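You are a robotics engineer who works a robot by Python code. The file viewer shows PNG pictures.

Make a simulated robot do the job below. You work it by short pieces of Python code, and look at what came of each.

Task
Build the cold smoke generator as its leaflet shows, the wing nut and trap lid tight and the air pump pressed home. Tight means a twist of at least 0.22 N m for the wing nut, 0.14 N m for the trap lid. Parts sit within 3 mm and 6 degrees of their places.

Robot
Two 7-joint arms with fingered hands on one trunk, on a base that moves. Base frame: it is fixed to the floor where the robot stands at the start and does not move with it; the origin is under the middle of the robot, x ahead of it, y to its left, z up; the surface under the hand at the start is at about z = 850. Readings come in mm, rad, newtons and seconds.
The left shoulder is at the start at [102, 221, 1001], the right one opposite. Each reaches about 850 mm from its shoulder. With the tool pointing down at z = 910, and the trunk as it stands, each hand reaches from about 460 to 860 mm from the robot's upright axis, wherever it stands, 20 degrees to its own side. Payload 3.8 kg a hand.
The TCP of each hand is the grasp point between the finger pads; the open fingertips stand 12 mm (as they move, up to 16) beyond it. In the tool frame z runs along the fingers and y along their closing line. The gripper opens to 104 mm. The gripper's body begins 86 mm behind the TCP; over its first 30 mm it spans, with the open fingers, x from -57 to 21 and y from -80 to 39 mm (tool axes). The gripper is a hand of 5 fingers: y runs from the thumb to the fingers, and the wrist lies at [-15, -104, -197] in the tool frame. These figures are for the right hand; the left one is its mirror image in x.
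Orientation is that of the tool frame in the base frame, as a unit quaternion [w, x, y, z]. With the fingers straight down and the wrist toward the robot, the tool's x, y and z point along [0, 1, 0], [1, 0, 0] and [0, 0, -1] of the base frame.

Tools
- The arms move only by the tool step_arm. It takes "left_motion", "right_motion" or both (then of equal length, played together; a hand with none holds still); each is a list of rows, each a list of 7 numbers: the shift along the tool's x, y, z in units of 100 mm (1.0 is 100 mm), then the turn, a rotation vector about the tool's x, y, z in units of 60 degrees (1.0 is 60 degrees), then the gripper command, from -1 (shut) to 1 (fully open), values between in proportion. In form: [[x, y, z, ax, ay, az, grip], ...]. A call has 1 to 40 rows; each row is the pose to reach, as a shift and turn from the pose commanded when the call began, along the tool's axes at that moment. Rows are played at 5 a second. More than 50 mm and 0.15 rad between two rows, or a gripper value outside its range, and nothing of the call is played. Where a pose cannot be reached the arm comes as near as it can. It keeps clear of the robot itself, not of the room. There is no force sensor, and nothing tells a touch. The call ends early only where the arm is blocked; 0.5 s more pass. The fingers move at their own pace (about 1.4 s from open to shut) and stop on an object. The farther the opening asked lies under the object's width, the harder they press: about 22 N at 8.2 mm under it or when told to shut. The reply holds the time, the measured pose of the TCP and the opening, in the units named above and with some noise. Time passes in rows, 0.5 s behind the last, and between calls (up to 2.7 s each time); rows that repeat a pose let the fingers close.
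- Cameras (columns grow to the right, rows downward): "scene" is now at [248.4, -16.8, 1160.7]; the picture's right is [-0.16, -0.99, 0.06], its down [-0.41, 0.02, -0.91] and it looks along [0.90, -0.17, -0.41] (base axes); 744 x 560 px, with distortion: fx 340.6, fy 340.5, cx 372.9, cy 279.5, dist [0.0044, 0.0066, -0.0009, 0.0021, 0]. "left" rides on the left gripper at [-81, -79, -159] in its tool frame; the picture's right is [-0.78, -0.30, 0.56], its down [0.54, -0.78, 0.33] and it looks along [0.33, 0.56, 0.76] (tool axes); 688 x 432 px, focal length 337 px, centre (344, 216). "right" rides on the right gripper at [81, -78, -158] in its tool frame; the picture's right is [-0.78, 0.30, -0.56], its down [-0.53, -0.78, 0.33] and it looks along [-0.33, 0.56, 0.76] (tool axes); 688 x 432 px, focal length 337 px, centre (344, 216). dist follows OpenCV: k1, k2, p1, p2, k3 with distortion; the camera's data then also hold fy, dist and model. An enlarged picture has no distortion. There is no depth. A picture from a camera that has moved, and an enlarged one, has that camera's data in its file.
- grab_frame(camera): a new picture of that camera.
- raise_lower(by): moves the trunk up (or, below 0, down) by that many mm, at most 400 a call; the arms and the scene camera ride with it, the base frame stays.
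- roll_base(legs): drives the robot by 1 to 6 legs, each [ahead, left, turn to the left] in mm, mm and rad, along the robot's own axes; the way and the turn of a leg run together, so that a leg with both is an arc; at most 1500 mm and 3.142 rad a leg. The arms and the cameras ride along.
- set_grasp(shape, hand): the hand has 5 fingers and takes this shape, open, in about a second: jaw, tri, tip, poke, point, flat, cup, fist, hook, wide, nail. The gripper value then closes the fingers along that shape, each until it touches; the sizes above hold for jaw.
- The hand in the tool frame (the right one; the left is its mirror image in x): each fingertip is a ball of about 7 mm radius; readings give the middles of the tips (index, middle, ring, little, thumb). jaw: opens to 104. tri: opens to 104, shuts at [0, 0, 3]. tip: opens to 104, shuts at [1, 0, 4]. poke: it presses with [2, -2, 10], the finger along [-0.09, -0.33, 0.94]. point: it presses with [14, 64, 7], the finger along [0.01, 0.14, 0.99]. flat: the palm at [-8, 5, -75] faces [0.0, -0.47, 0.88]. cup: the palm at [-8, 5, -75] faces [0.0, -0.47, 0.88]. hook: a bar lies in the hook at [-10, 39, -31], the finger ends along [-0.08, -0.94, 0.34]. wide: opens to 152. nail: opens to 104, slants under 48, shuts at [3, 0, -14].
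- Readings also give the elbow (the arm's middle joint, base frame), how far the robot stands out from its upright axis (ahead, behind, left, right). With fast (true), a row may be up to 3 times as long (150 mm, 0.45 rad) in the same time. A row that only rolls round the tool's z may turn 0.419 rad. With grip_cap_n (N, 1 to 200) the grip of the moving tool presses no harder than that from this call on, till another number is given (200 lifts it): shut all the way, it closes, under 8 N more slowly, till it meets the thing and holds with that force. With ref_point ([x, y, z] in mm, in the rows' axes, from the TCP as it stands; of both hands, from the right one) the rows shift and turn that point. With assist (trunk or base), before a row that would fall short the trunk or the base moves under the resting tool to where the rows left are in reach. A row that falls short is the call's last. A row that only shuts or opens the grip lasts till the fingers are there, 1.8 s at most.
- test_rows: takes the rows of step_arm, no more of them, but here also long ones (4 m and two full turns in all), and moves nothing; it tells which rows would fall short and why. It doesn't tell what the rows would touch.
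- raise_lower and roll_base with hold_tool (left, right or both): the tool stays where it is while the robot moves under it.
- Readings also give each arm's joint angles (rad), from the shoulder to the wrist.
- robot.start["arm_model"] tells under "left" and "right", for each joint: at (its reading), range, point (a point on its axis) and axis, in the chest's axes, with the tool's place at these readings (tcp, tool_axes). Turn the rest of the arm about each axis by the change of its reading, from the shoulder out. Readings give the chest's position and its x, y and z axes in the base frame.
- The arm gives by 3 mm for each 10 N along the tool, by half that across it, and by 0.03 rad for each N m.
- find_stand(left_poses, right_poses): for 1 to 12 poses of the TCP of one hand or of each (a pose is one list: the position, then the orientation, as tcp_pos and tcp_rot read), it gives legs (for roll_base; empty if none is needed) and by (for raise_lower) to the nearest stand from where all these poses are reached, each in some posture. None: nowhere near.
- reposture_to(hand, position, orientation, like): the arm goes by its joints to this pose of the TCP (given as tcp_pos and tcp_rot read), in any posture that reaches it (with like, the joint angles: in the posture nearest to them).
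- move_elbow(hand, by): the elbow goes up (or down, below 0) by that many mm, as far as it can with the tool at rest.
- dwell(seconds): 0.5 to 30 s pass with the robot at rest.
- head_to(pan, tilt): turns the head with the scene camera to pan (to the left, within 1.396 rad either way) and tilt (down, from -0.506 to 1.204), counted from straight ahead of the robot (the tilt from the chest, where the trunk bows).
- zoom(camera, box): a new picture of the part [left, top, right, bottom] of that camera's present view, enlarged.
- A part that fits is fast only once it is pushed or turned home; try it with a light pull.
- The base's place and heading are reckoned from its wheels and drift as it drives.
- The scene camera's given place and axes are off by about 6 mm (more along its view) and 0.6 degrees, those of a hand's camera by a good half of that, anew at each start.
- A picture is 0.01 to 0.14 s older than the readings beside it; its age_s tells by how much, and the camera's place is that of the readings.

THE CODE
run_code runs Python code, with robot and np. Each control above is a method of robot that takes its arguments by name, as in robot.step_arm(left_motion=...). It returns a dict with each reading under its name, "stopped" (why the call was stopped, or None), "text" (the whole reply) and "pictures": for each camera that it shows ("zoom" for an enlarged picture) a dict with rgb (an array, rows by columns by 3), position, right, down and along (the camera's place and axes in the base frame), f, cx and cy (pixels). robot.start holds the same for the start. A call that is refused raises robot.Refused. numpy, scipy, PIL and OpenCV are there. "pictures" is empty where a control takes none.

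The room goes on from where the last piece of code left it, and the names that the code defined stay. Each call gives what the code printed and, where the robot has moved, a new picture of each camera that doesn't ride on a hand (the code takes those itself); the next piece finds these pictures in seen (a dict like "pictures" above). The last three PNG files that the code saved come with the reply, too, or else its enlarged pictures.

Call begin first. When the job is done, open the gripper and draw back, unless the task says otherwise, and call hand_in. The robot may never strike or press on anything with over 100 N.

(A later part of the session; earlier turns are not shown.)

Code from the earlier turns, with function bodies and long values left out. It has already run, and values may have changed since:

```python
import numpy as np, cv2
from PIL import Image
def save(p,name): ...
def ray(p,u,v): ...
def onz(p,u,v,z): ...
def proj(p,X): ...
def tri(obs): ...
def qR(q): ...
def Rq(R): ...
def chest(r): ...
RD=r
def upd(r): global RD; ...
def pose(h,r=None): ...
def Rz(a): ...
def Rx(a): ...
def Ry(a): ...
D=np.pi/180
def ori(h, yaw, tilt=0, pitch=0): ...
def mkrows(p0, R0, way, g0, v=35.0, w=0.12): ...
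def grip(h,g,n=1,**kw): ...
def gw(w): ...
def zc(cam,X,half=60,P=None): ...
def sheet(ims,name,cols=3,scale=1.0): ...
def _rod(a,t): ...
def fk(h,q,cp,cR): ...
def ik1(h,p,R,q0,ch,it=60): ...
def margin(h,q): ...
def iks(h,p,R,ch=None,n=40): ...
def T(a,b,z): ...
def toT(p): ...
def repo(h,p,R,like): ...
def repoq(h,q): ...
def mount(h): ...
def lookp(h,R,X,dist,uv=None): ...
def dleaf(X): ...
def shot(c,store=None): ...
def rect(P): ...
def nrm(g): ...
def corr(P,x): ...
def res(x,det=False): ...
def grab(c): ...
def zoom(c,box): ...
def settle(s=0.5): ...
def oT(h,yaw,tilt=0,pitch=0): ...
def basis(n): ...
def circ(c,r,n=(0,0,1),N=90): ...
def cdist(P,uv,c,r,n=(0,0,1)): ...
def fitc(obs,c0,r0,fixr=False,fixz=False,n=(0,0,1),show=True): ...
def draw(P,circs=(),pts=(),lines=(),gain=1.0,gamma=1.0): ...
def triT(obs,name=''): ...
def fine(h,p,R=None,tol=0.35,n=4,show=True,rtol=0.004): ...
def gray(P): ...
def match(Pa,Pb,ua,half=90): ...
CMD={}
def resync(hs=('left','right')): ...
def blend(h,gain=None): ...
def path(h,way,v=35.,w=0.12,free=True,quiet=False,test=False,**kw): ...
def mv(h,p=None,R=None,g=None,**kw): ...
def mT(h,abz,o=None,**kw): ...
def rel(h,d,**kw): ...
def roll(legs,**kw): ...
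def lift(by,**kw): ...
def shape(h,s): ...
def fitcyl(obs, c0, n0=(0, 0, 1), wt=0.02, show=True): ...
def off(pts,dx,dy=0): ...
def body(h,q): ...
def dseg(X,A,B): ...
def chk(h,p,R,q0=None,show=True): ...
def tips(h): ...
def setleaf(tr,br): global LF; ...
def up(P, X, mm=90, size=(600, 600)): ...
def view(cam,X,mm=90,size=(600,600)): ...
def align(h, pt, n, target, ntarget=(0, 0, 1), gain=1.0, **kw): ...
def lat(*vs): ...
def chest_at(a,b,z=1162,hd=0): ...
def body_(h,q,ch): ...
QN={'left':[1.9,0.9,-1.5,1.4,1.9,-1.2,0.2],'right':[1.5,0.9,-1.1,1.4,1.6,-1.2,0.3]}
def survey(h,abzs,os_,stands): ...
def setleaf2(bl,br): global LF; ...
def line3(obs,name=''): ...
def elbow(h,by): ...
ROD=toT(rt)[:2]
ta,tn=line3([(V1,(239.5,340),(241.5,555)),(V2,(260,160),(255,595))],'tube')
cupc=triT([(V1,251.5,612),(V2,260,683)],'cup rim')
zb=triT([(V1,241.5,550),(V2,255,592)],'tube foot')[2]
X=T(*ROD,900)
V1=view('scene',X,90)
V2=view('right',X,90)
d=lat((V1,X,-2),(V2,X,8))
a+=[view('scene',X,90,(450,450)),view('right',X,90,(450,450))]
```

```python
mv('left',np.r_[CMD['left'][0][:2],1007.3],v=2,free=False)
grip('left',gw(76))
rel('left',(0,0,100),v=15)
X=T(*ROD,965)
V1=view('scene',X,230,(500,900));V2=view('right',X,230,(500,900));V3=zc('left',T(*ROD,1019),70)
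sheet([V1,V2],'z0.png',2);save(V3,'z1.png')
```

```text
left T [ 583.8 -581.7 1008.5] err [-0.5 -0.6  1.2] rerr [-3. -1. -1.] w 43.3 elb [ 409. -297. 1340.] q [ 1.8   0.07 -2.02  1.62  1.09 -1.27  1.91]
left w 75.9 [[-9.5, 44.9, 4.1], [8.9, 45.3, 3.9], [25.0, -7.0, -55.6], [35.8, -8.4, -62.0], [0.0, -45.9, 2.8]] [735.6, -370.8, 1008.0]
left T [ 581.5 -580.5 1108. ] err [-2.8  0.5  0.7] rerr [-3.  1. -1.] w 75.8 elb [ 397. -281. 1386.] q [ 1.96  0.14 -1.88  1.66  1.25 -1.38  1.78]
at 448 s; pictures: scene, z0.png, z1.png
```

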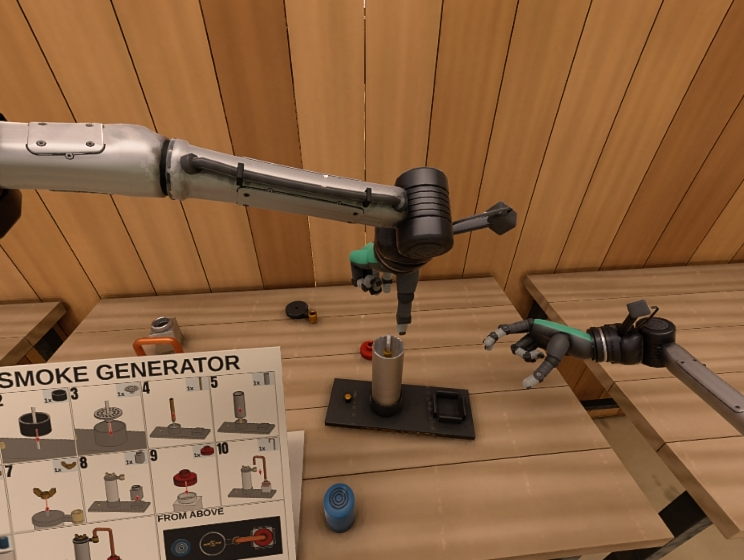

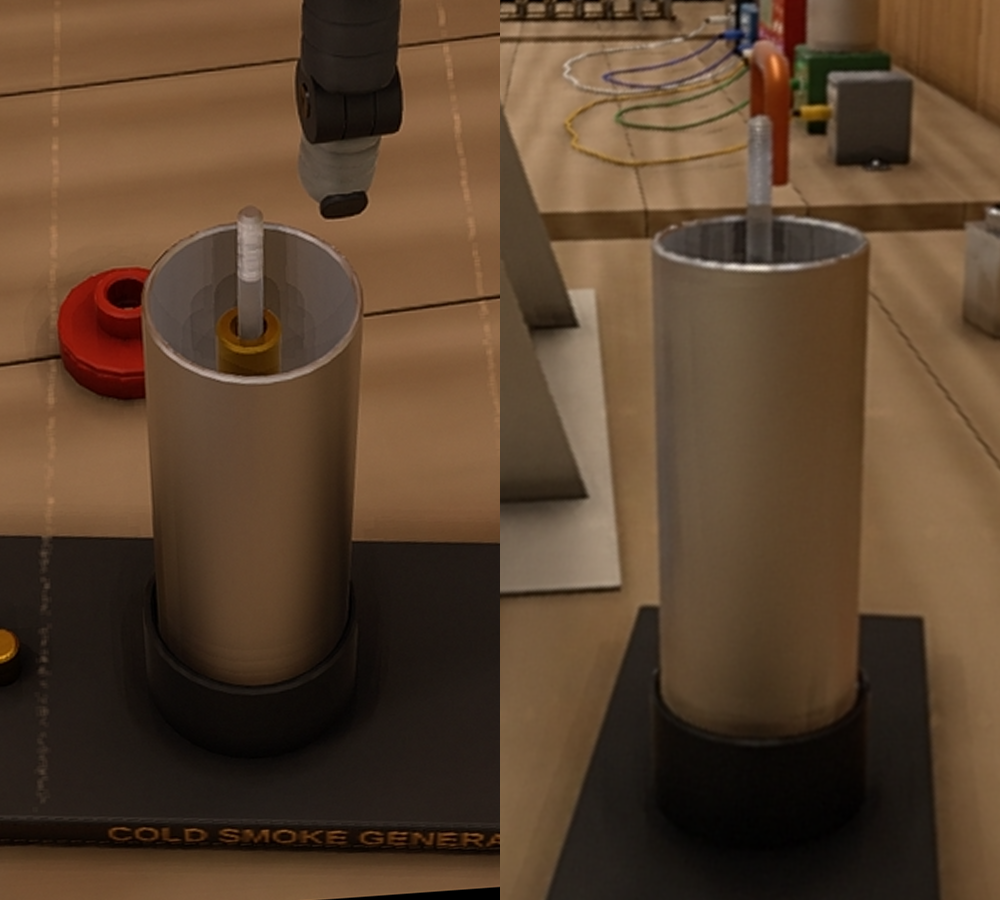

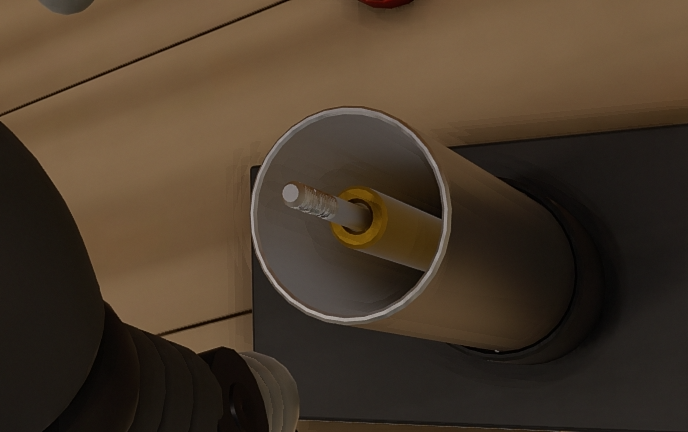

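```python
S=grab('scene')
CAP=onz(S,296,309,866);print(toT(CAP))
rel('left',(30,30,60))
chk('left',T(780,-380,1080),oT('left',10,0))
mT('left',(780,-380,1080),(10,0));settle()
c1=zc('left',CAP+T(-15,-15,0),50);c2=zc('scene',CAP+T(-15,-15,0),47)
c3=zc('right',CAP+T(-15,-15,0),36)
sheet([c1,c2,c3],'z0.png',2)
```

```text
[ 873.777 -385.481  866.   ]
left T [ 613.4 -549.2 1166.5] err [-0.4  1.7 -0.9] rerr [-3.  1. -0.] w 75.8 elb [ 386. -252. 1405.] q [ 2.01  0.23 -1.83  1.61  1.31 -1.4   1.61]
ik True [ 1.76  0.36 -1.94  1.07  1.31 -0.98  1.03] m 0.62 elb [ 397. -214. 1331.] wr [ 675. -383. 1277.] leaf (141, 'fore') {'rod': (223, 'cam'), 'pipe': (164, 'tips')}
left T [ 778.4 -378.  1082. ] err [-1.6  2.   2. ] rerr [ 1. -2. -3.] w 75.8 elb [ 397. -207. 1331.] q [ 1.74  0.38 -1.91  1.09  1.27 -0.99  1.03]
at 452 s; pictures: scene, z0.png
```

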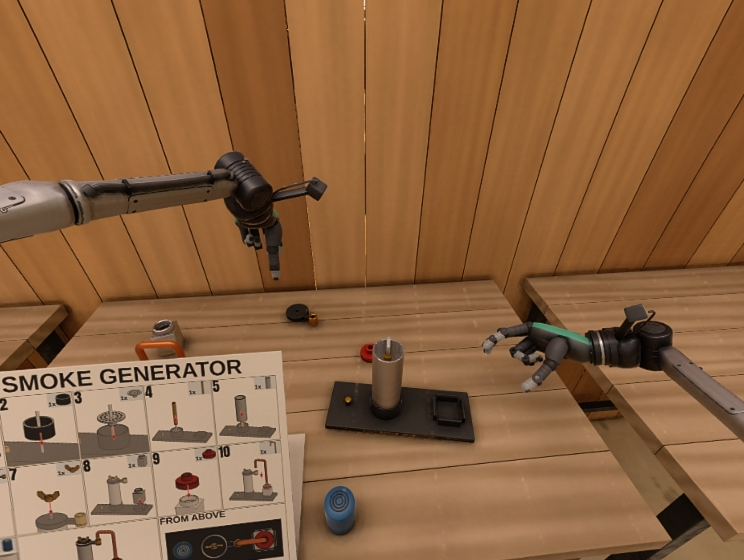

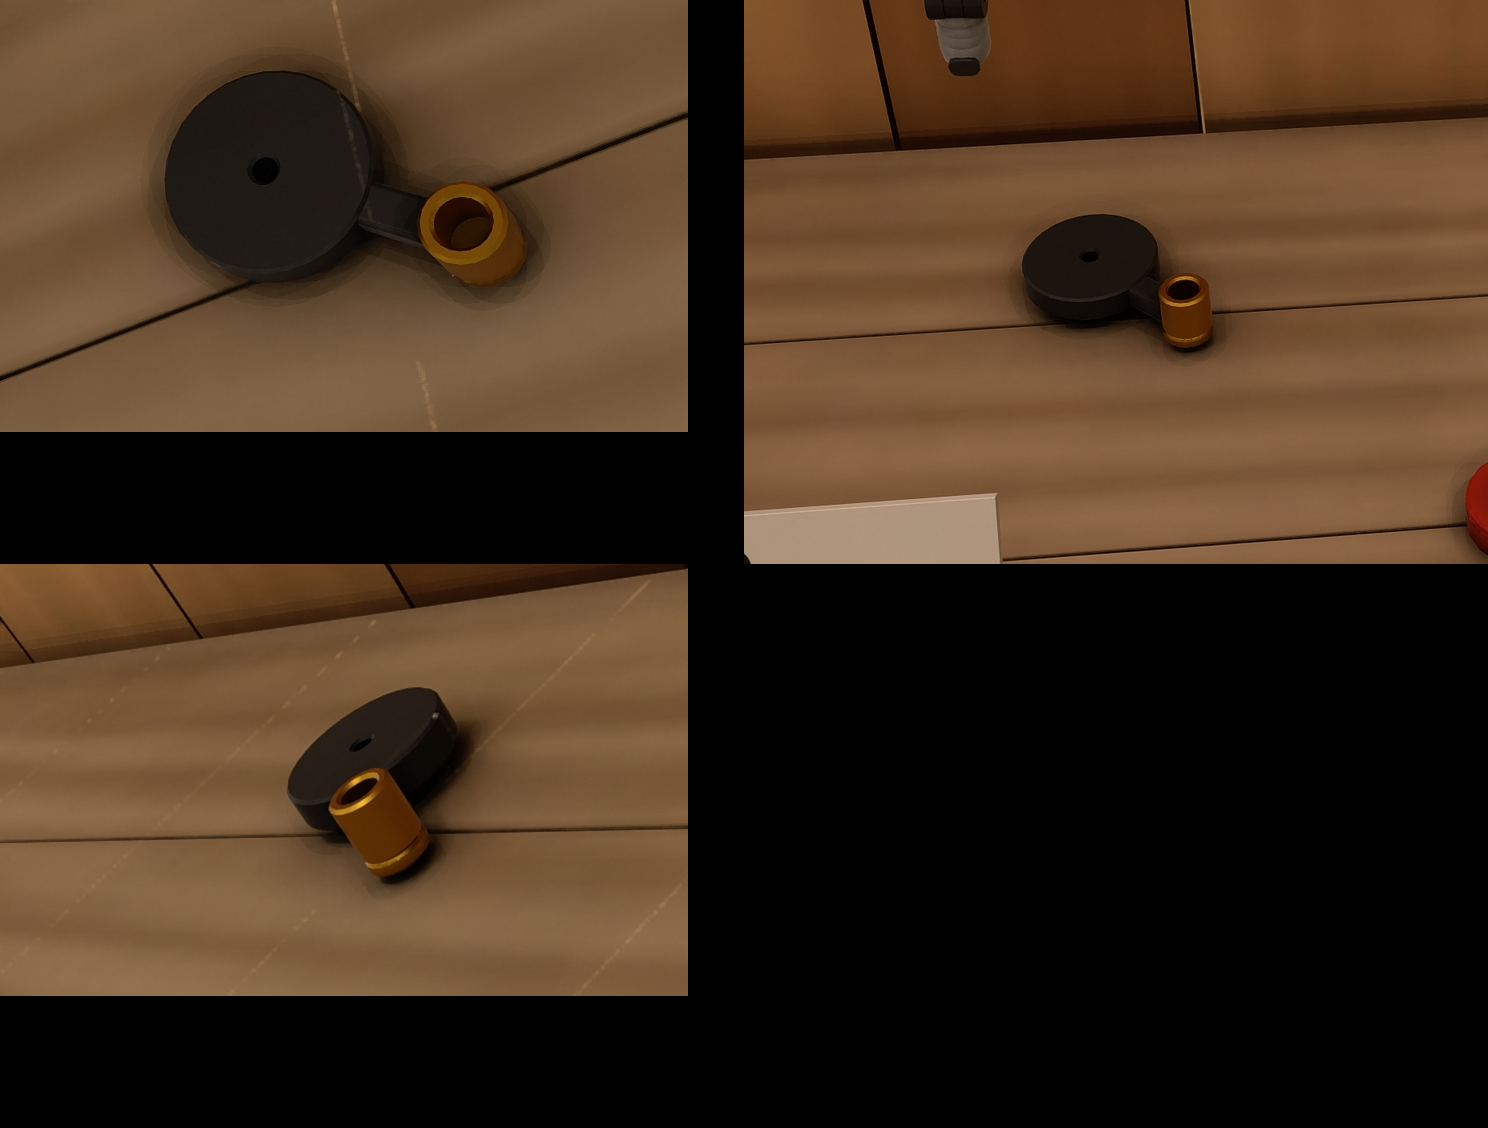

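```python
ch_=triT([(c1,263,170),(c2,1089-744,256),(c3,361,743-564)],'cap hole')
cs_=triT([(c1,463,222),(c2,1184-744,289),(c3,359,790-564)],'socket top')
cpc,cpr=fitc([(c1,[(270,71),(165,177),(370,165),(255,272),(195,102),(340,95),(190,243)]),(c2,off([(1095,214),(1022,267),(1157,245),(1085,302)],744))],ch_,28)
fitc([(c3,off([(458,735),(440,775),(310,825)],0,564)),(c2,off([(1080,320),(1030,297)],744))],cpc-[0,0,12],cpr,fixr=True)
d=toT(cs_-ch_);print('arm',d,np.hypot(*d[:2]),np.arctan2(d[1],d[0])/D)
fitc([(c1,[(463,183),(419,225),(508,222),(462,266)])],cs_-[0,0,1],10,fixz=True)
fitc([(c1,[(463,197),(433,222),(493,220),(462,251)])],cs_,7,fixz=True)
h1=zc('scene',T(560,-690,875),47);save(draw(h1,gamma=0.6),'z0.png')
```

```text
cap hole [ 880.01 -385.27  864.58] [1.2  0.72 0.56]
socket top [ 843.68 -429.06  874.59] [1.34 0.79 0.64]
circle T [ 879.09 -385.29  865.58] dia 57.47 rms 0.78
circle T [ 880.44 -386.76  852.5 ] dia 57.47 rms 0.59
arm [-36.326 -43.792  10.018] 56.89761780597717 -129.67588743292296
circle T [ 842.61 -427.74  873.59] dia 20.69 rms 0.14
circle T [ 842.34 -427.86  874.59] dia 13.73 rms 0.07
Traceback (most recent call last):
  File "code91", line 9, in <module>
    h1=zc('scene',T(560,-690,875),47);save(draw(h1,gamma=0.6),'z0.png')
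                                      ~~~~^^^^^^^^^^^^^^^^^^^^^^^^^^^^^
  File "code1", line 7, in save
    Image.fromarray(p['rgb'].astype(np.uint8)).save(name)
                    ~^^^^^^^
IndexError: only integers, slices (`:`), ellipsis (`...`), numpy.newaxis (`None`) and integer or boolean arrays are valid indices
at 452 s; pictures: 667_zoom.png
```

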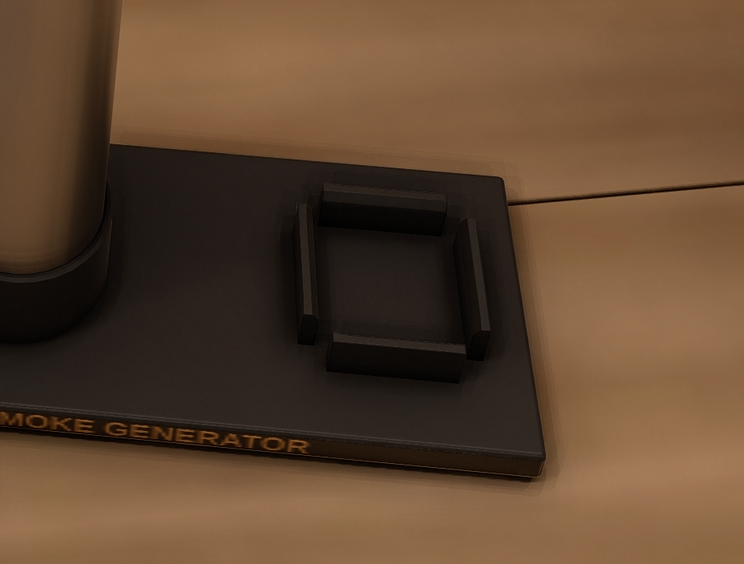

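```python
def save(p,name):
    Image.fromarray((p['rgb'] if isinstance(p,dict) else p).astype(np.uint8)).save(name)
e=toT(onz(h1,546,457,862)-onz(h1,0,404,862));print('plate dir',np.arctan2(e[1],e[0])/D)
e=toT(onz(h1,503,178,862)-onz(h1,112,144,862));print('plate dir',np.arctan2(e[1],e[0])/D)
OBST={'tube':((*ROD,862),(*ROD,1019),28),'rod':((*ROD,862),(*ROD,1049),3)}
def clear(h,q,ch):
    B=body_(h,q,ch);pts=fk(h,q,*ch)[2];B+=[('upper',pts[1]+(pts[3]-pts[1])*t,60) for t in (0.4,0.7)]
    dl=min((round(float(dleaf(c)[0]-r)),n) for n,c,r in B)
    ob=min((round(float(dseg(c,T(*A),T(*B_))-r-rr)),n,k) for n,c,r in B for k,(A,B_,rr) in OBST.items())
    return dl,ob
def swiv(h,p,R,ch):
    out=[]
    for q2 in [-0.3,-0.8,-1.3,-1.8,-2.2,-2.45]:
        q0=np.array(QN[h]);q0[2]=q2;q0[1]=0.4;q0[3]=0.9
        q,ok=ik1(h,p,R,q0,ch,40)
        if ok and margin(h,q).min()>0.12 and q[3]>0.35:
            dl,ob=clear(h,q,ch);out.append((min(dl[0],ob[0]),dl,ob,q.round(2),toT(fk(h,q,*ch)[2][3]).round()))
    return max(out,key=lambda x:x[0]) if out else None
res_=[]
for h,bs,hds in [('right',[-300,-380,-460,-540],[0,15,30]),('left',[-560,-640,-700],[0,-15,-30])]:
  for b in bs:
    for hd in hds:
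      for z in [1100,1162,1234]:
        r_=swiv(h,T(880,-385,864),oT(h,0,0),chest_at(140,b,z,hd))
        if r_: res_.append((r_[0],h,b,hd,z,r_[1:]))
res_.sort(key=lambda x:-x[0])
for x in res_[:14]: print(x)
```

```text
plate dir -100.58643050000151
plate dir -100.55575287572816
(112, 'right', -380, 30, 1234, ((124, 'upper'), (112, 'fore', 'rod'), array([ 1.77,  0.65, -2.43,  1.13,  1.26, -0.62,  1.4 ]), array([ 565., -576., 1243.])))
(98, 'right', -300, 30, 1234, ((98, 'upper'), (105, 'fore', 'rod'), array([ 1.73,  0.92, -2.27,  1.25,  1.1 , -0.64,  1.29]), array([ 551., -571., 1231.])))
(97, 'right', -460, 30, 1234, ((140, 'elbow'), (97, 'fore', 'rod'), array([ 1.68,  0.43, -2.38,  0.91,  1.39, -0.68,  1.34]), array([ 561., -591., 1223.])))
(87, 'right', -380, 30, 1162, ((119, 'upper'), (87, 'fore', 'rod'), array([ 2.04,  0.79, -2.41,  1.37,  1.23, -0.77,  1.36]), array([ 570., -611., 1210.])))
(82, 'right', -460, 30, 1162, ((150, 'upper'), (82, 'fore', 'rod'), array([ 1.96,  0.57, -2.36,  1.19,  1.33, -0.81,  1.38]), array([ 578., -623., 1202.])))
(79, 'right', -300, 15, 1162, ((82, 'upper'), (79, 'fore', 'rod'), array([ 1.91,  0.56, -2.29,  1.14,  1.39, -0.69,  1.08]), array([ 523., -567., 1192.])))
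(72, 'right', -300, 15, 1234, ((72, 'elbow'), (93, 'fore', 'tube'), array([ 1.58,  0.45, -2.15,  0.84,  1.37, -0.62,  0.98]), array([ 511., -538., 1201.])))
(72, 'right', -380, 15, 1234, ((72, 'elbow'), (79, 'fore', 'rod'), array([ 1.51,  0.21, -2.12,  0.6 ,  1.43, -0.68,  0.95]), array([ 508., -549., 1182.])))
(66, 'right', -380, 15, 1162, ((111, 'elbow'), (66, 'fore', 'rod'), array([ 1.85,  0.35, -2.25,  0.98,  1.44, -0.75,  1.12]), array([ 532., -586., 1181.])))
(65, 'right', -300, 30, 1162, ((82, 'upper'), (65, 'fore', 'rod'), array([ 1.99,  1.07, -2.25,  1.46,  1.11, -0.81,  1.2 ]), array([ 548., -604., 1184.])))
(64, 'right', -460, 30, 1100, ((153, 'upper'), (64, 'fore', 'rod'), array([ 2.2 ,  0.68, -2.32,  1.39,  1.32, -0.94,  1.36]), array([ 590., -649., 1171.])))
(62, 'right', -540, 30, 1162, ((159, 'fore'), (62, 'fore', 'rod'), array([ 1.84,  0.32, -2.3 ,  0.89,  1.46, -0.86,  1.3 ]), array([ 570., -629., 1178.])))
(57, 'right', -540, 30, 1100, ((181, 'fore'), (57, 'fore', 'rod'), array([ 2.1 ,  0.44, -2.26,  1.14,  1.41, -0.97,  1.35]), array([ 592., -655., 1159.])))
(57, 'right', -540, 30, 1234, ((106, 'elbow'), (57, 'fore', 'rod'), array([ 1.48,  0.11, -2.26,  0.38,  1.59, -0.76,  1.07]), array([ 525., -585., 1169.])))
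at 452 s; pictures: none, as the robot has not moved
```

```python
mT('left',(640,-330,1300),(0,0))
mT('left',(520,-330,1380),(-30,10))
mT('right',(570,-820,1150),(20,50))
mT('right',(560,-800,1300),(10,10))
lift(-60,hold_tool='both')
print(swiv('right',T(880,-385,864),oT('right',0,0),chest_at(110,-400,1234,30)))
print(swiv('right',T(880,-385,864),oT('right',0,0),chest_at(110,-380,1200,30)))
mT('left',(450,-330,1330),(-125,0))
B1=grab('left');mT('left',(450,-220,1300),(-125,0));B2=grab('left')
sheet([B1,B2],'z0.png',2)
```

```text
left T [ 640.2 -330.1 1301.8] err [ 0.2 -0.1  1.8] rerr [ 3. -0. -0.] w 75.8 elb [ 303.  -99. 1418.] q [ 2.21  0.81 -1.77  1.65  1.54 -1.35  0.83]
left T [ 519.4 -330.4 1381. ] err [-0.6 -0.4  1. ] rerr [1. 3. 2.] w 75.8 elb [ 242.  -50. 1403.] q [ 2.28  1.07 -1.56  1.77  2.02 -1.43  0.35]
right T [ 570.8 -822.4 1150.4] err [ 0.8 -2.4  0.4] rerr [ 3. -0. -1.] w 82.7 elb [  204. -1004.  1205.] q [ 0.48  1.2  -0.24  1.54  2.13 -1.27 -0.01]
right T [ 562.9 -800.8 1298.9] err [ 2.9 -0.8 -1.1] rerr [-5.  6. -4.] w 82.7 elb [ 267. -991. 1265.] q [ 1.2   1.13 -0.47  1.86  1.45 -1.69  0.49]
chest [  92.674 -516.313 1237.5  ] [0.9444, 0.3234, -0.0591] [-305.0, 151.0]
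(97, (105, 'elbow'), (97, 'fore', 'tube'), array([ 1.66,  0.53, -2.36,  0.86,  1.45, -0.62,  1.18]), array([ 534., -561., 1217.]))
(93, (108, 'upper'), (93, 'fore', 'rod'), array([ 1.82,  0.66, -2.38,  1.06,  1.37, -0.66,  1.22]), array([ 542., -575., 1214.]))
left T [ 450.  -330.  1328.6] err [-0.  -0.  -1.4] rerr [-4.  2. -1.] w 75.8 elb [ 319.  -88. 1324.] q [ 2.03  0.86 -1.25  1.52  2.56 -1.97 -1.04]
left T [ 451.4 -218.8 1298.4] err [ 1.4  1.2 -1.6] rerr [ 0.  4. -1.] w 75.8 elb [ 240.  -51. 1360.] q [ 2.56  1.05 -2.03  1.48  2.69 -2.01 -1.49]
at 465 s; pictures: scene, z0.png
```

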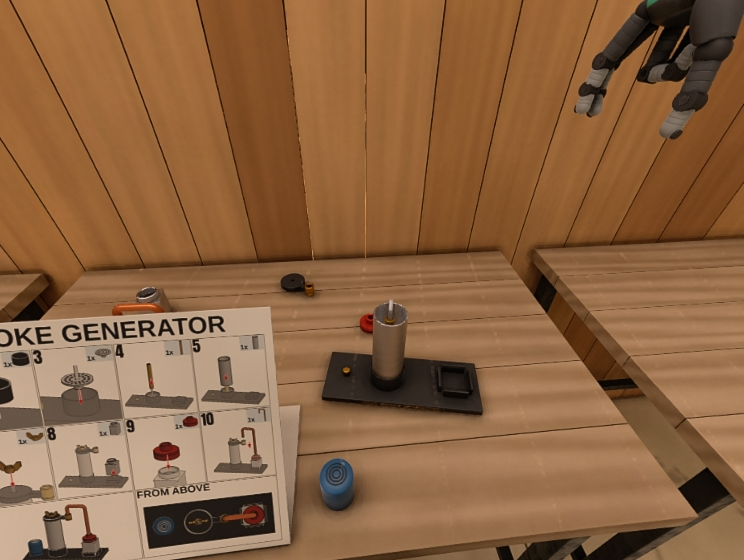

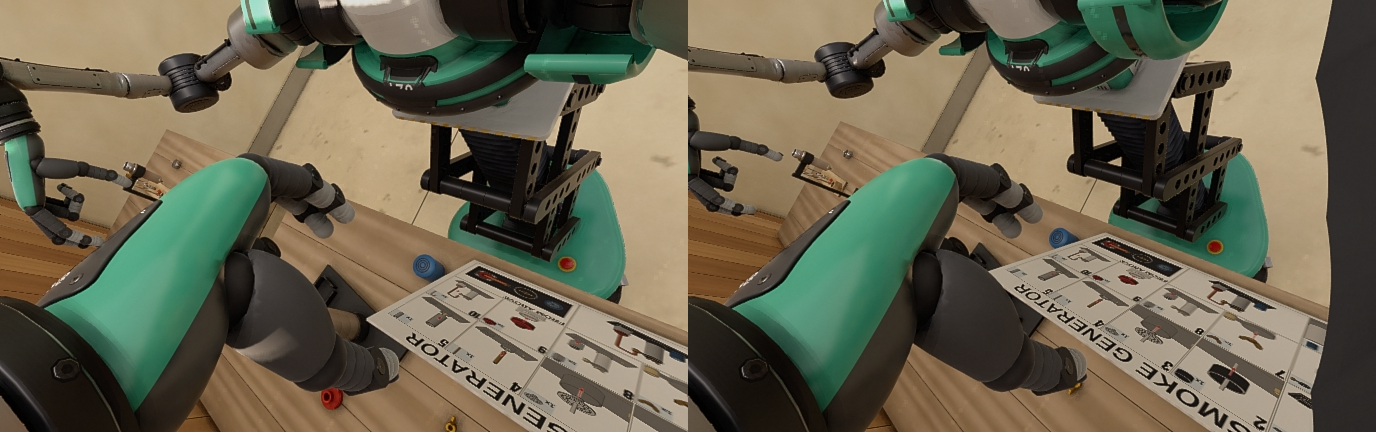

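```python
rb_=toT(RD['robot x, y, heading'])
for n,(a,b) in dict(barR=((422,185),(1067-688,170)),barL=((523,222),(1155-688,195)),platR=((393,115),(1034-688,98)),platL=((546,139),(1159-688,114))).items():
    X,e=tri([(B1,*a),(B2,*b)]);print(n,(toT(X)-[rb_[0],rb_[1],0]).round(),np.round(e,1))
print(toT(onz(B1,422,185,760))-rb_,toT(onz(B1,523,222,760))-rb_)
mT('left',(480,-300,1350),(-40,10))
```

```text
barR [ 128. -125.  798.] [3.3 3.3]
barL [130. 111. 793.] [4. 4.]
platR [  58. -145.  987.] [1.3 1.3]
platL [ 54. 138. 982.] [2. 2.]
[ 113.196 -148.437  759.666] [124.787 102.166 759.666]
left T [ 480.  -298.9 1349.4] err [ 0.   1.1 -0.6] rerr [ 2. -2.  1.] w 75.8 elb [ 211.  -39. 1350.] q [ 2.63  1.15 -1.82  1.75  2.26 -1.48  0.1 ]
at 468 s; pictures: scene
```

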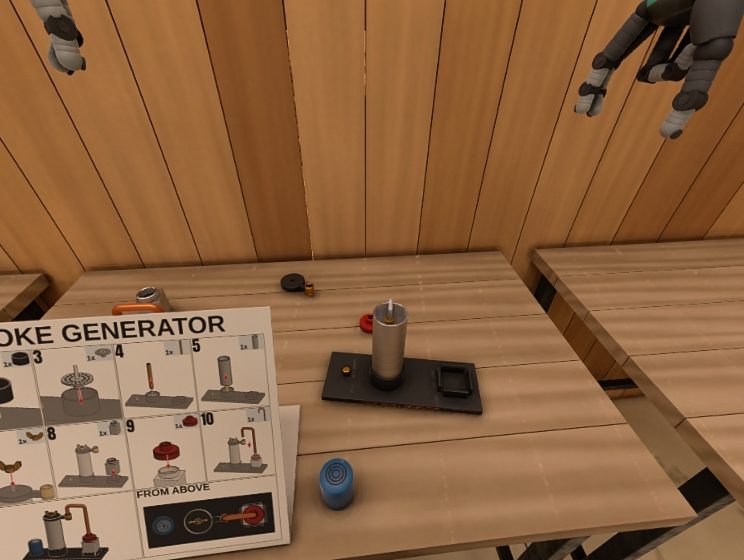

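```python
roll([[0,110,0],[0,0,0.49]])
upd(robot.head_to(pan=-0.55,tilt=0.6));settle()
S=grab('scene')
print(toT(RD['left_tcp_pos']),toT(RD['right_tcp_pos']),toT(RD['left_elbow']),toT(RD['right_elbow']))
```

```text
robot T [ 102.384 -403.626    0.834] [530.0, 365.0, 545.0, 541.0]
[ 330.204  -32.236 1349.3  ] [ 644.424 -434.318 1299.   ] [ -29.151   65.448 1351.8  ] [ 500.88 -712.43 1228.6 ]
at 473 s; pictures: scene
```

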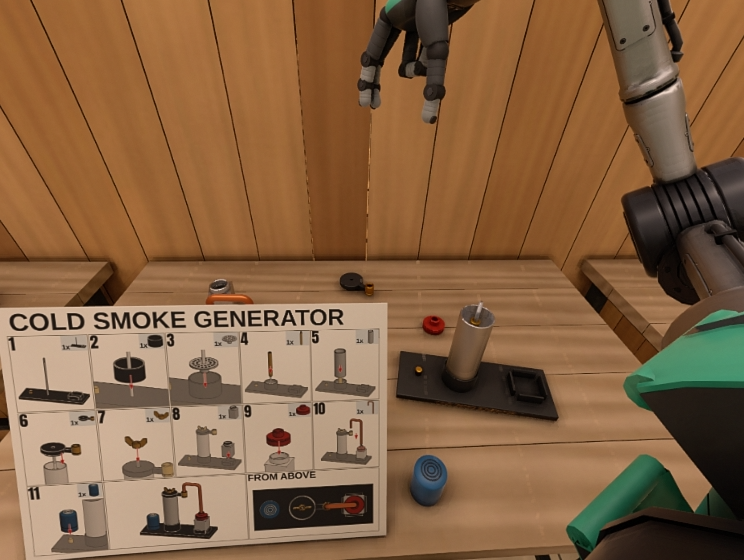

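```python
rt=onz(S,481,303,1049.3);ROD=toT(rt)[:2];CAP=onz(S,351.5,279,865.5);print(ROD,toT(CAP))
tr=toT(onz(S,387,302,1127));br=toT(onz(S,386,535,853));print(tr,br);setleaf(tr,br)
OBST={'tube':((*ROD,862),(*ROD,1019),28),'rod':((*ROD,862),(*ROD,1049),3)}
Rk=oT('right',-5,0)
mT('right',(800,-400,1250),Rk)
elbow('right',160);resync('right')
for z in [1050,864]: chk('right',np.r_[CAP[:2],z],Rk)
```

```text
[ 583.779 -574.341] [ 881.243 -379.385  865.5  ]
[ 495.333 -423.609 1127.   ] [ 357.621 -430.213  853.   ]
right T [ 798.8 -400.  1251.2] err [-1.2 -0.   1.2] rerr [ 0.  0. -2.] w 82.7 elb [ 530. -616. 1257.] q [ 1.67  0.71 -0.92  1.26  0.78 -1.83  0.83]
right elbow [ 458. -633. 1418.] [2.564, 0.621, -2.452, 1.271, 1.77, -1.232, 1.018] [-2.   0.1  1.4]
ik True [ 2.08  0.52 -2.49  0.99  1.71 -0.88  1.07] m 0.08 elb [ 515. -572. 1323.] wr [ 776. -385. 1247.] leaf (176, 'fore') {'tube': (218, 'fore'), 'rod': (214, 'elbow')}
ik True [ 1.65  0.43 -2.46  0.76  1.59 -0.64  1.21] m 0.11 elb [ 526. -537. 1214.] wr [ 776. -385. 1061.] leaf (79, 'elbow') {'tube': (102, 'fore'), 'rod': (103, 'fore')}
at 477 s; pictures: scene
```

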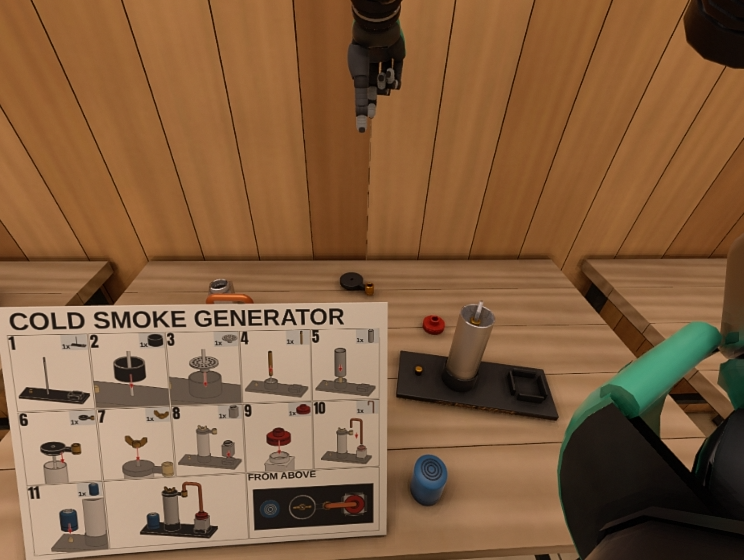

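```python
def now(h): 
    q=np.array(RD[h+'_joint angles']);c=clear(h,q,chest(RD));print('   clear',c);return min(c[0][0],c[1][0])
for z in [1100,1000,915]:
    mv('right',np.r_[CAP[:2],z],Rk,g=gw(78),v=20)
    if now('right')<55: break
k1=zc('right',CAP,70);k2=zc('scene',CAP,47)
sheet([draw(k1,[(CAP,28.5)],gamma=0.7),k2],'z0.png',2)
```

```text
right T [ 883.  -380.9 1098. ] err [ 1.7 -1.5 -2. ] rerr [-2.  3.  3.] w 76.9 elb [ 517. -592. 1312.] q [ 2.03  0.6  -2.17  0.96  1.52 -1.08  1.  ]
   clear ((176, 'upper'), (205, 'elbow', 'rod'))
right T [ 879.6 -380.3 1000.3] err [-1.7 -0.9  0.3] rerr [-3.  1.  1.] w 76.9 elb [ 524. -592. 1270.] q [ 1.84  0.63 -2.12  0.99  1.36 -0.96  1.13]
   clear ((150, 'fore'), (160, 'elbow', 'rod'))
right T [ 879.4 -380.4  913.8] err [-1.8 -1.  -1.2] rerr [-3.  1.  1.] w 76.9 elb [ 530. -574. 1229.] q [ 1.7   0.57 -2.16  0.9   1.33 -0.82  1.2 ]
   clear ((116, 'fore'), (112, 'fore', 'rod'))
at 482 s; pictures: scene, z0.png
```

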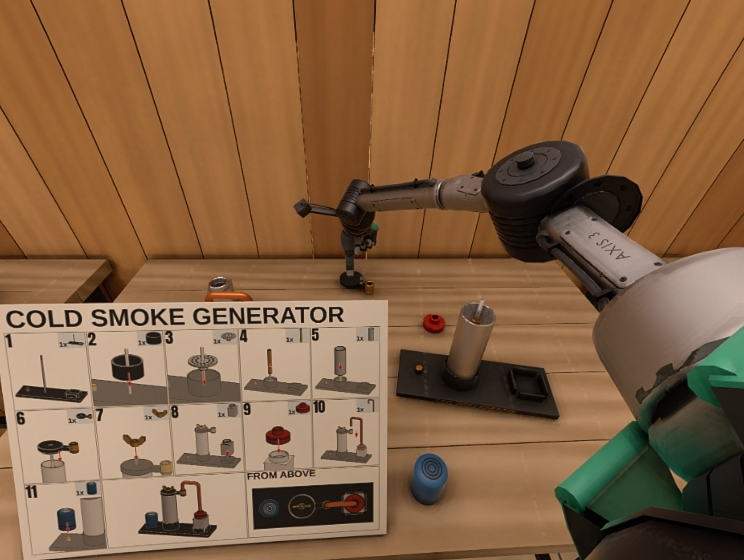

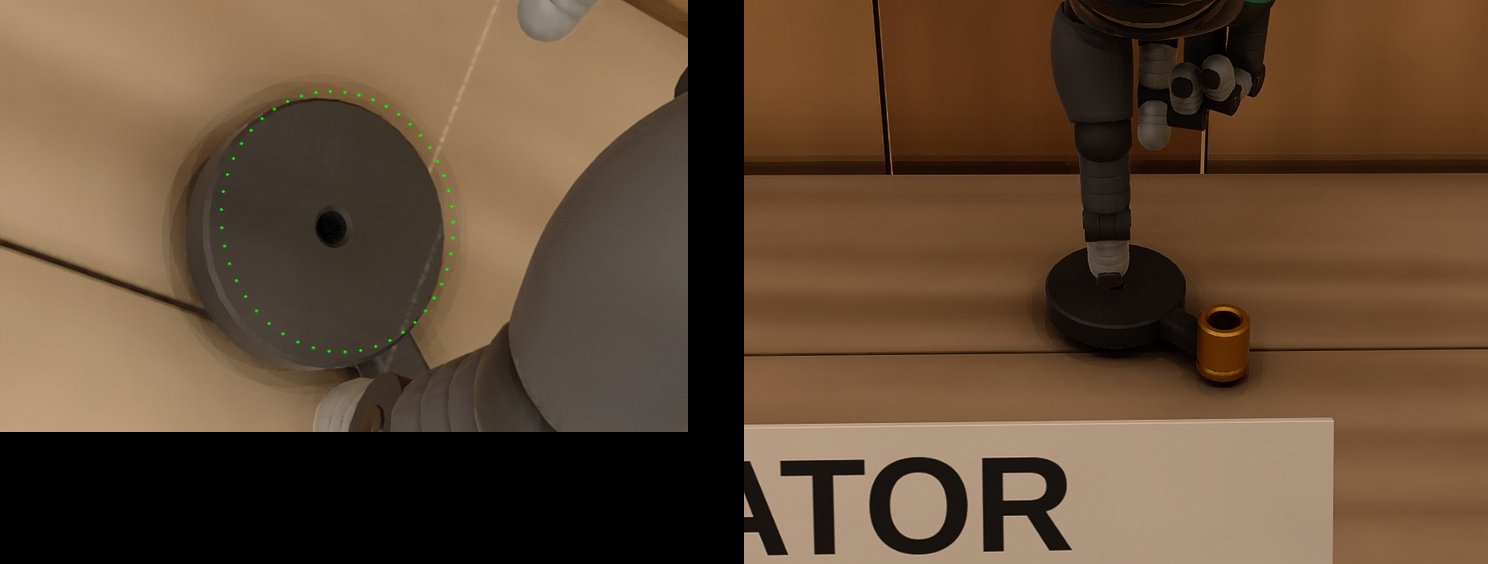

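```python
ch_=triT([(k1,331,227),(k2,1116-744,284)],'cap hole')
cpc,cpr=fitc([(k1,[(320,99),(204,225),(444,235),(330,359),(238,135),(405,135),(243,322),(415,318)]),(k2,off([(1046,287),(1186,285),(1116,329),(1085,248)],744))],ch_-[0,0,1],29)
print(toT(onz(k1,331,227,866.5)))
cs_=onz(k2,1224-744,319,876);d=toT(cs_-ch_);print('arm',np.hypot(*d[:2]),np.arctan2(d[1],d[0])/D)
```

```text
cap hole [ 878.12 -378.15  866.12] [1.26 1.26]
circle T [ 879.15 -378.12  864.49] dia 57.69 rms 0.72
[ 877.361 -376.718  866.5  ]
arm 55.90545904661907 -127.54993854922174
at 482 s; pictures: none, as the robot has not moved
```

```python
pk=T(878,-377.5,864.3)-Rk@np.array([0,0.5,0])
mv('right',pk+[0,0,14],Rk,v=10);now('right')
mv('right',pk,Rk,v=4,g=gw(72),free=False);now('right')
print(toT(tips('right'))[[0,1,4]])
a0=zc('scene',CAP,47)
grip('right',gw(62));grip('right',-1,grip_cap_n=14)
a1=zc('scene',CAP,47);a2=draw(zc('right',CAP,80),gamma=0.7)
sheet([a0,a1,a2],'z0.png',2)
```

```text
right T [ 876.1 -375.1  876.9] err [-1.4  2.4 -1.4] rerr [-1.  2.  1.] w 76.9 elb [ 529. -562. 1204.] q [ 1.61  0.53 -2.15  0.84  1.3  -0.78  1.23]
   clear ((97, 'elbow'), (91, 'fore', 'rod'))
right T [ 878.9 -376.7  863.9] err [ 1.4  0.7 -0.4] rerr [-3.  1.  1.] w 71.1 elb [ 528. -555. 1196.] q [ 1.57  0.51 -2.14  0.79  1.31 -0.75  1.22]
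   clear ((88, 'elbow'), (83, 'fore', 'rod'))
[[ 923.79  -371.278  859.359]
 [ 921.131 -389.316  859.511]
 [ 834.867 -373.544  860.916]]
right w 60.5 [[8.9, 38.0, 4.2], [-9.5, 37.9, 3.8], [-25.2, -6.1, -55.8], [-35.5, -7.9, -61.9], [0.3, -37.5, 3.3]] [952.3, -84.0, 863.9]
right w 51.8 [[9.0, 32.3, 4.2], [-9.1, 32.7, 3.8], [-25.2, -6.1, -55.8], [-35.5, -7.9, -61.9], [-0.1, -35.7, 2.4]] [952.3, -84.1, 863.8]
at 486 s; pictures: scene, z0.png
```

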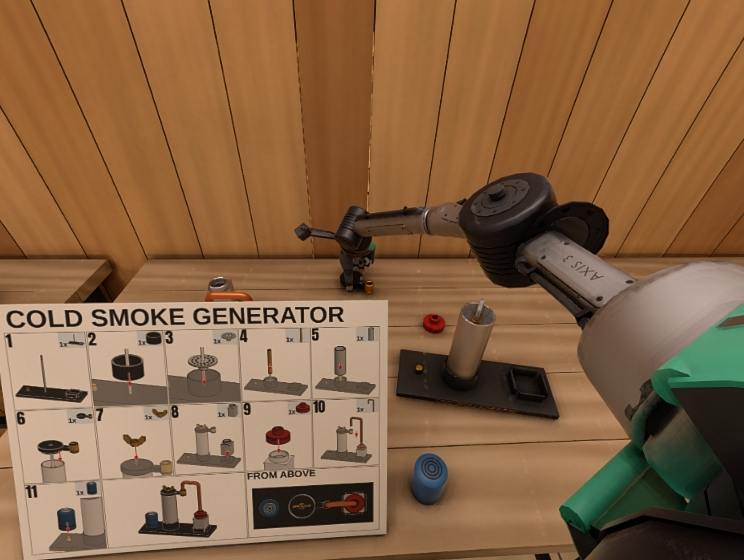

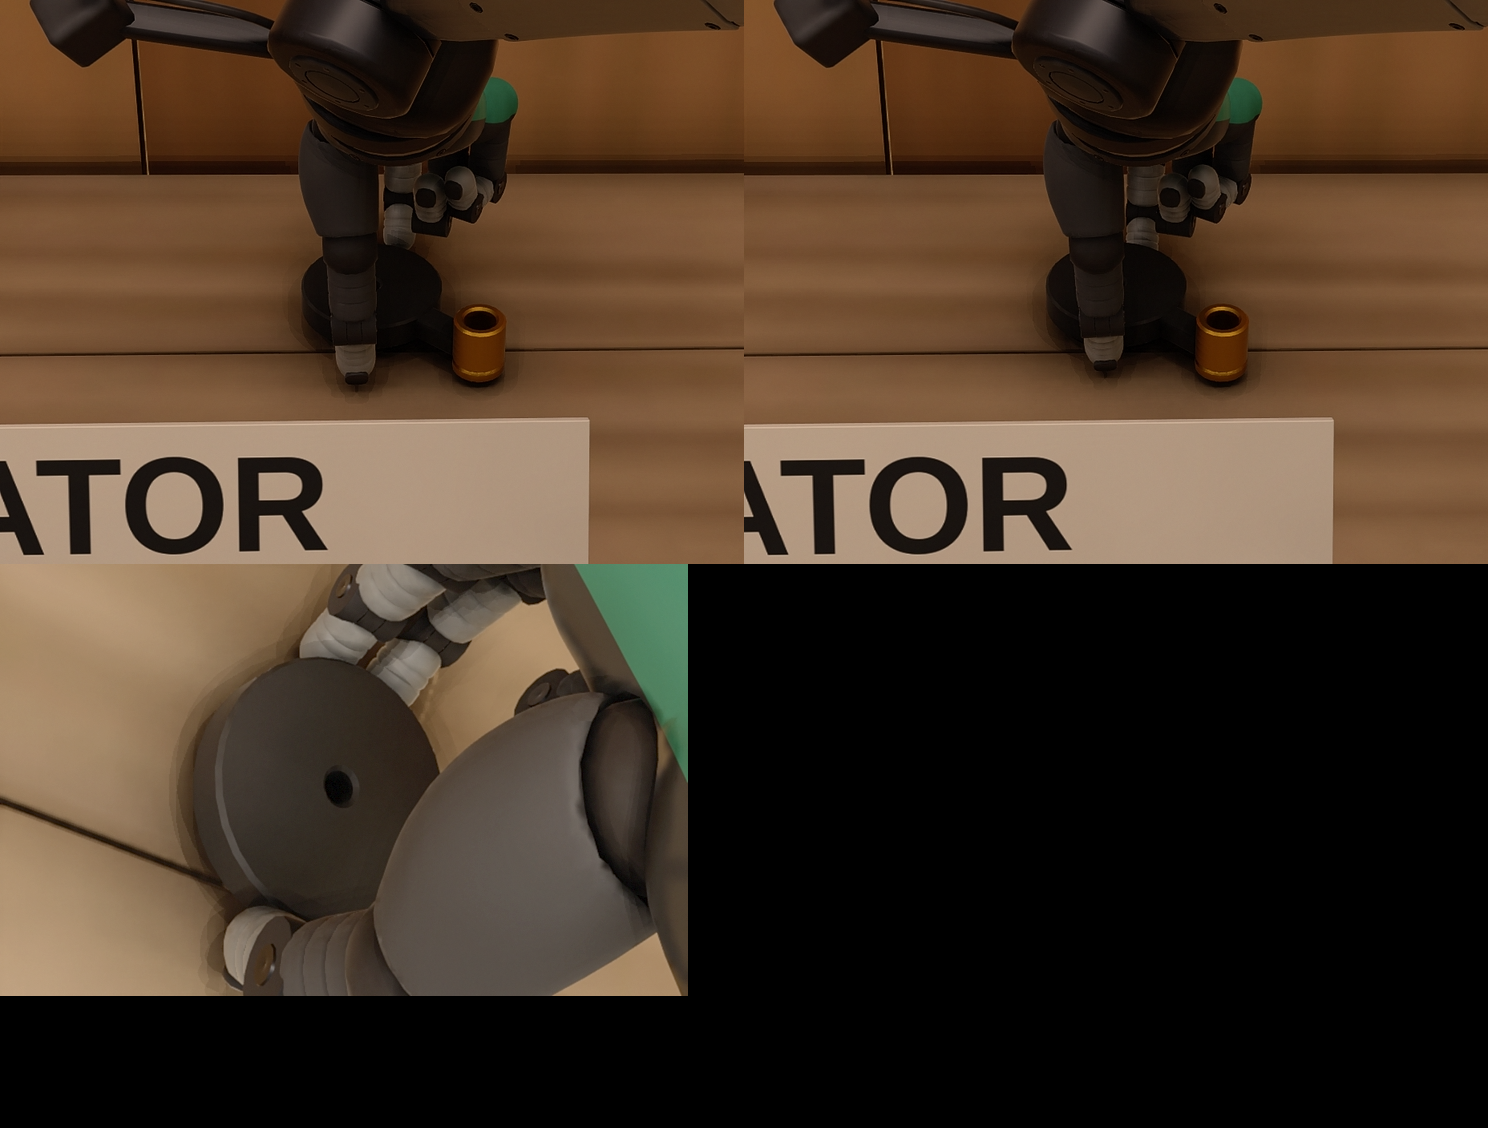

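```python
grip('right',-1)
rel('right',(0,0,12),v=3,free=False)
a0=zc('scene',CAP,47)
rel('right',(0,0,40),v=10);now('right')
a1=zc('scene',CAP+[0,0,50],47);a2=draw(zc('right',CAP+[0,0,52],80),gamma=0.7)
sheet([a0,a1,a2],'z0.png',2)
```

```text
right w 48.5 [[9.0, 32.3, 4.2], [-8.7, 31.8, 4.3], [-25.5, -8.2, -63.4], [-35.5, -8.1, -67.9], [0.1, -33.7, 3.1]] [952.6, -84.1, 863.8]
right T [ 876.6 -377.4  876.7] err [-0.9  0.1  0.4] rerr [-2. -1. -2.] w 48.4 elb [ 531. -565. 1204.] q [ 1.6   0.54 -2.14  0.84  1.29 -0.78  1.23]
right T [ 878.  -377.2  915. ] err [ 0.5  0.3 -1.3] rerr [-1.  2. -2.] w 48.4 elb [ 533. -575. 1229.] q [ 1.67  0.57 -2.12  0.9   1.3  -0.83  1.2 ]
   clear ((115, 'fore'), (113, 'fore', 'rod'))
at 489 s; pictures: scene, z0.png
```

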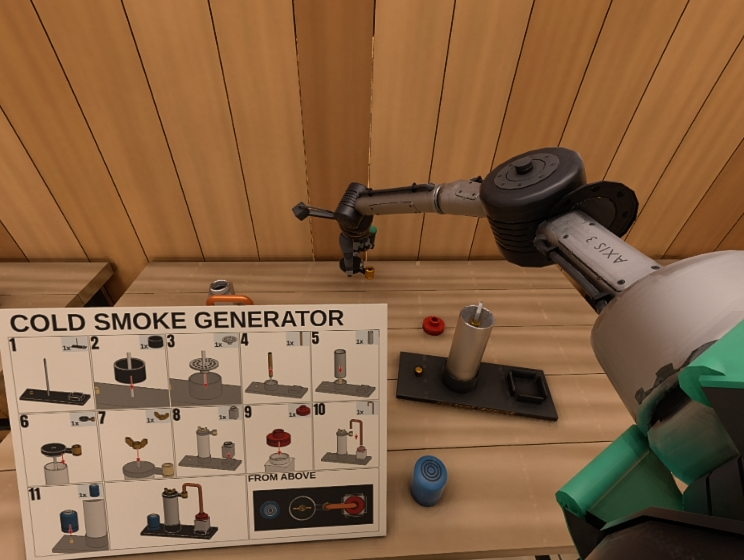

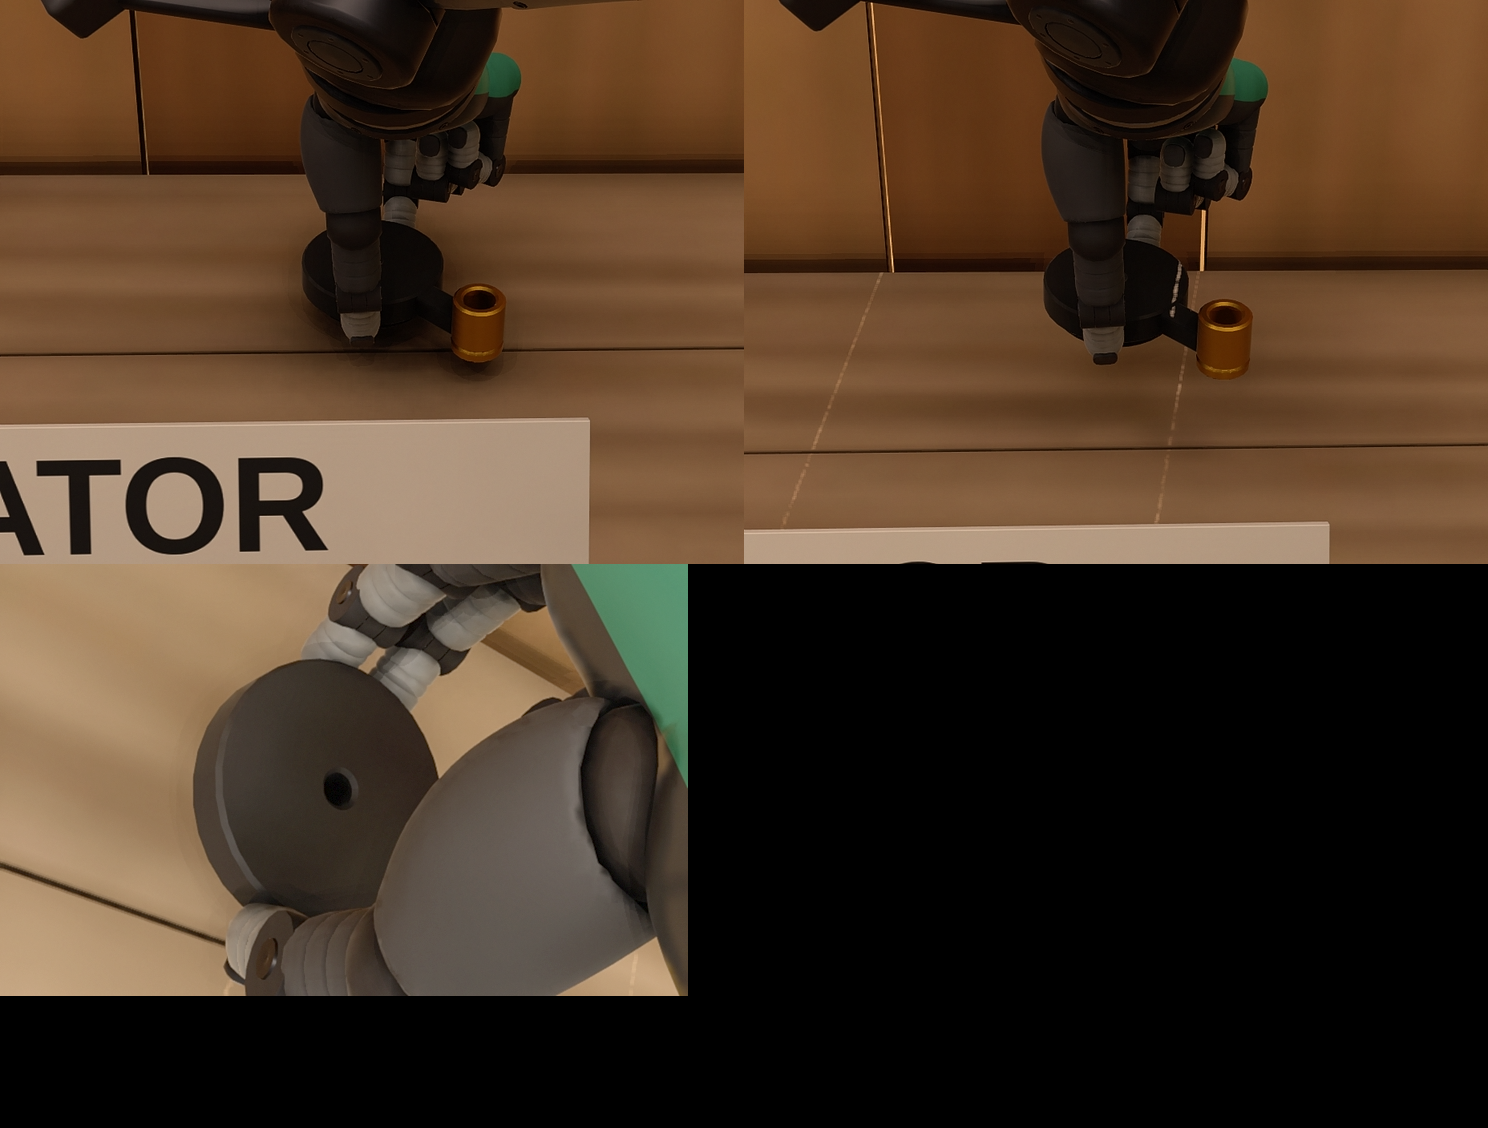

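```python
mT('right',(850,-390,1100),v=25);now('right')
mT('right',(730,-400,1230),oT('right',35,0),v=25,w=0.08);now('right')
roll([[0,0,-0.505],[-20,-190,0]])
upd(robot.head_to(pan=0.0,tilt=0.5));settle()
S=grab('scene')
print(toT(RD['left_tcp_pos']),toT(RD['right_tcp_pos']),toT(RD['left_elbow']),toT(RD['right_elbow']),RD['right_gripper_width'])
```

```text
right T [ 850.7 -389.4 1099.2] err [ 0.7  0.6 -0.8] rerr [-1.  1. -1.] w 48.5 elb [ 514. -632. 1313.] q [ 2.05  0.75 -2.08  1.21  1.36 -1.15  1.12]
   clear ((199, 'fore'), (213, 'elbow', 'rod'))
right T [ 731.5 -400.3 1230.3] err [ 1.5 -0.3  0.3] rerr [-1. -4.  0.] w 48.0 elb [ 472. -729. 1328.] q [ 2.32  1.08 -1.89  1.61  1.63 -1.26  0.44]
   clear ((222, 'tips'), (251, 'tips', 'tube'))
robot T [  87.416 -594.574    0.326] [615.0, 392.0, 543.0, 537.0]
[ 462.421 -378.609 1349.3  ] [ 636.117 -895.613 1231.8  ] [ 193.597 -119.817 1351.7  ] [  250.673 -1057.741  1328.5  ] 48.2
at 499 s; pictures: scene
```

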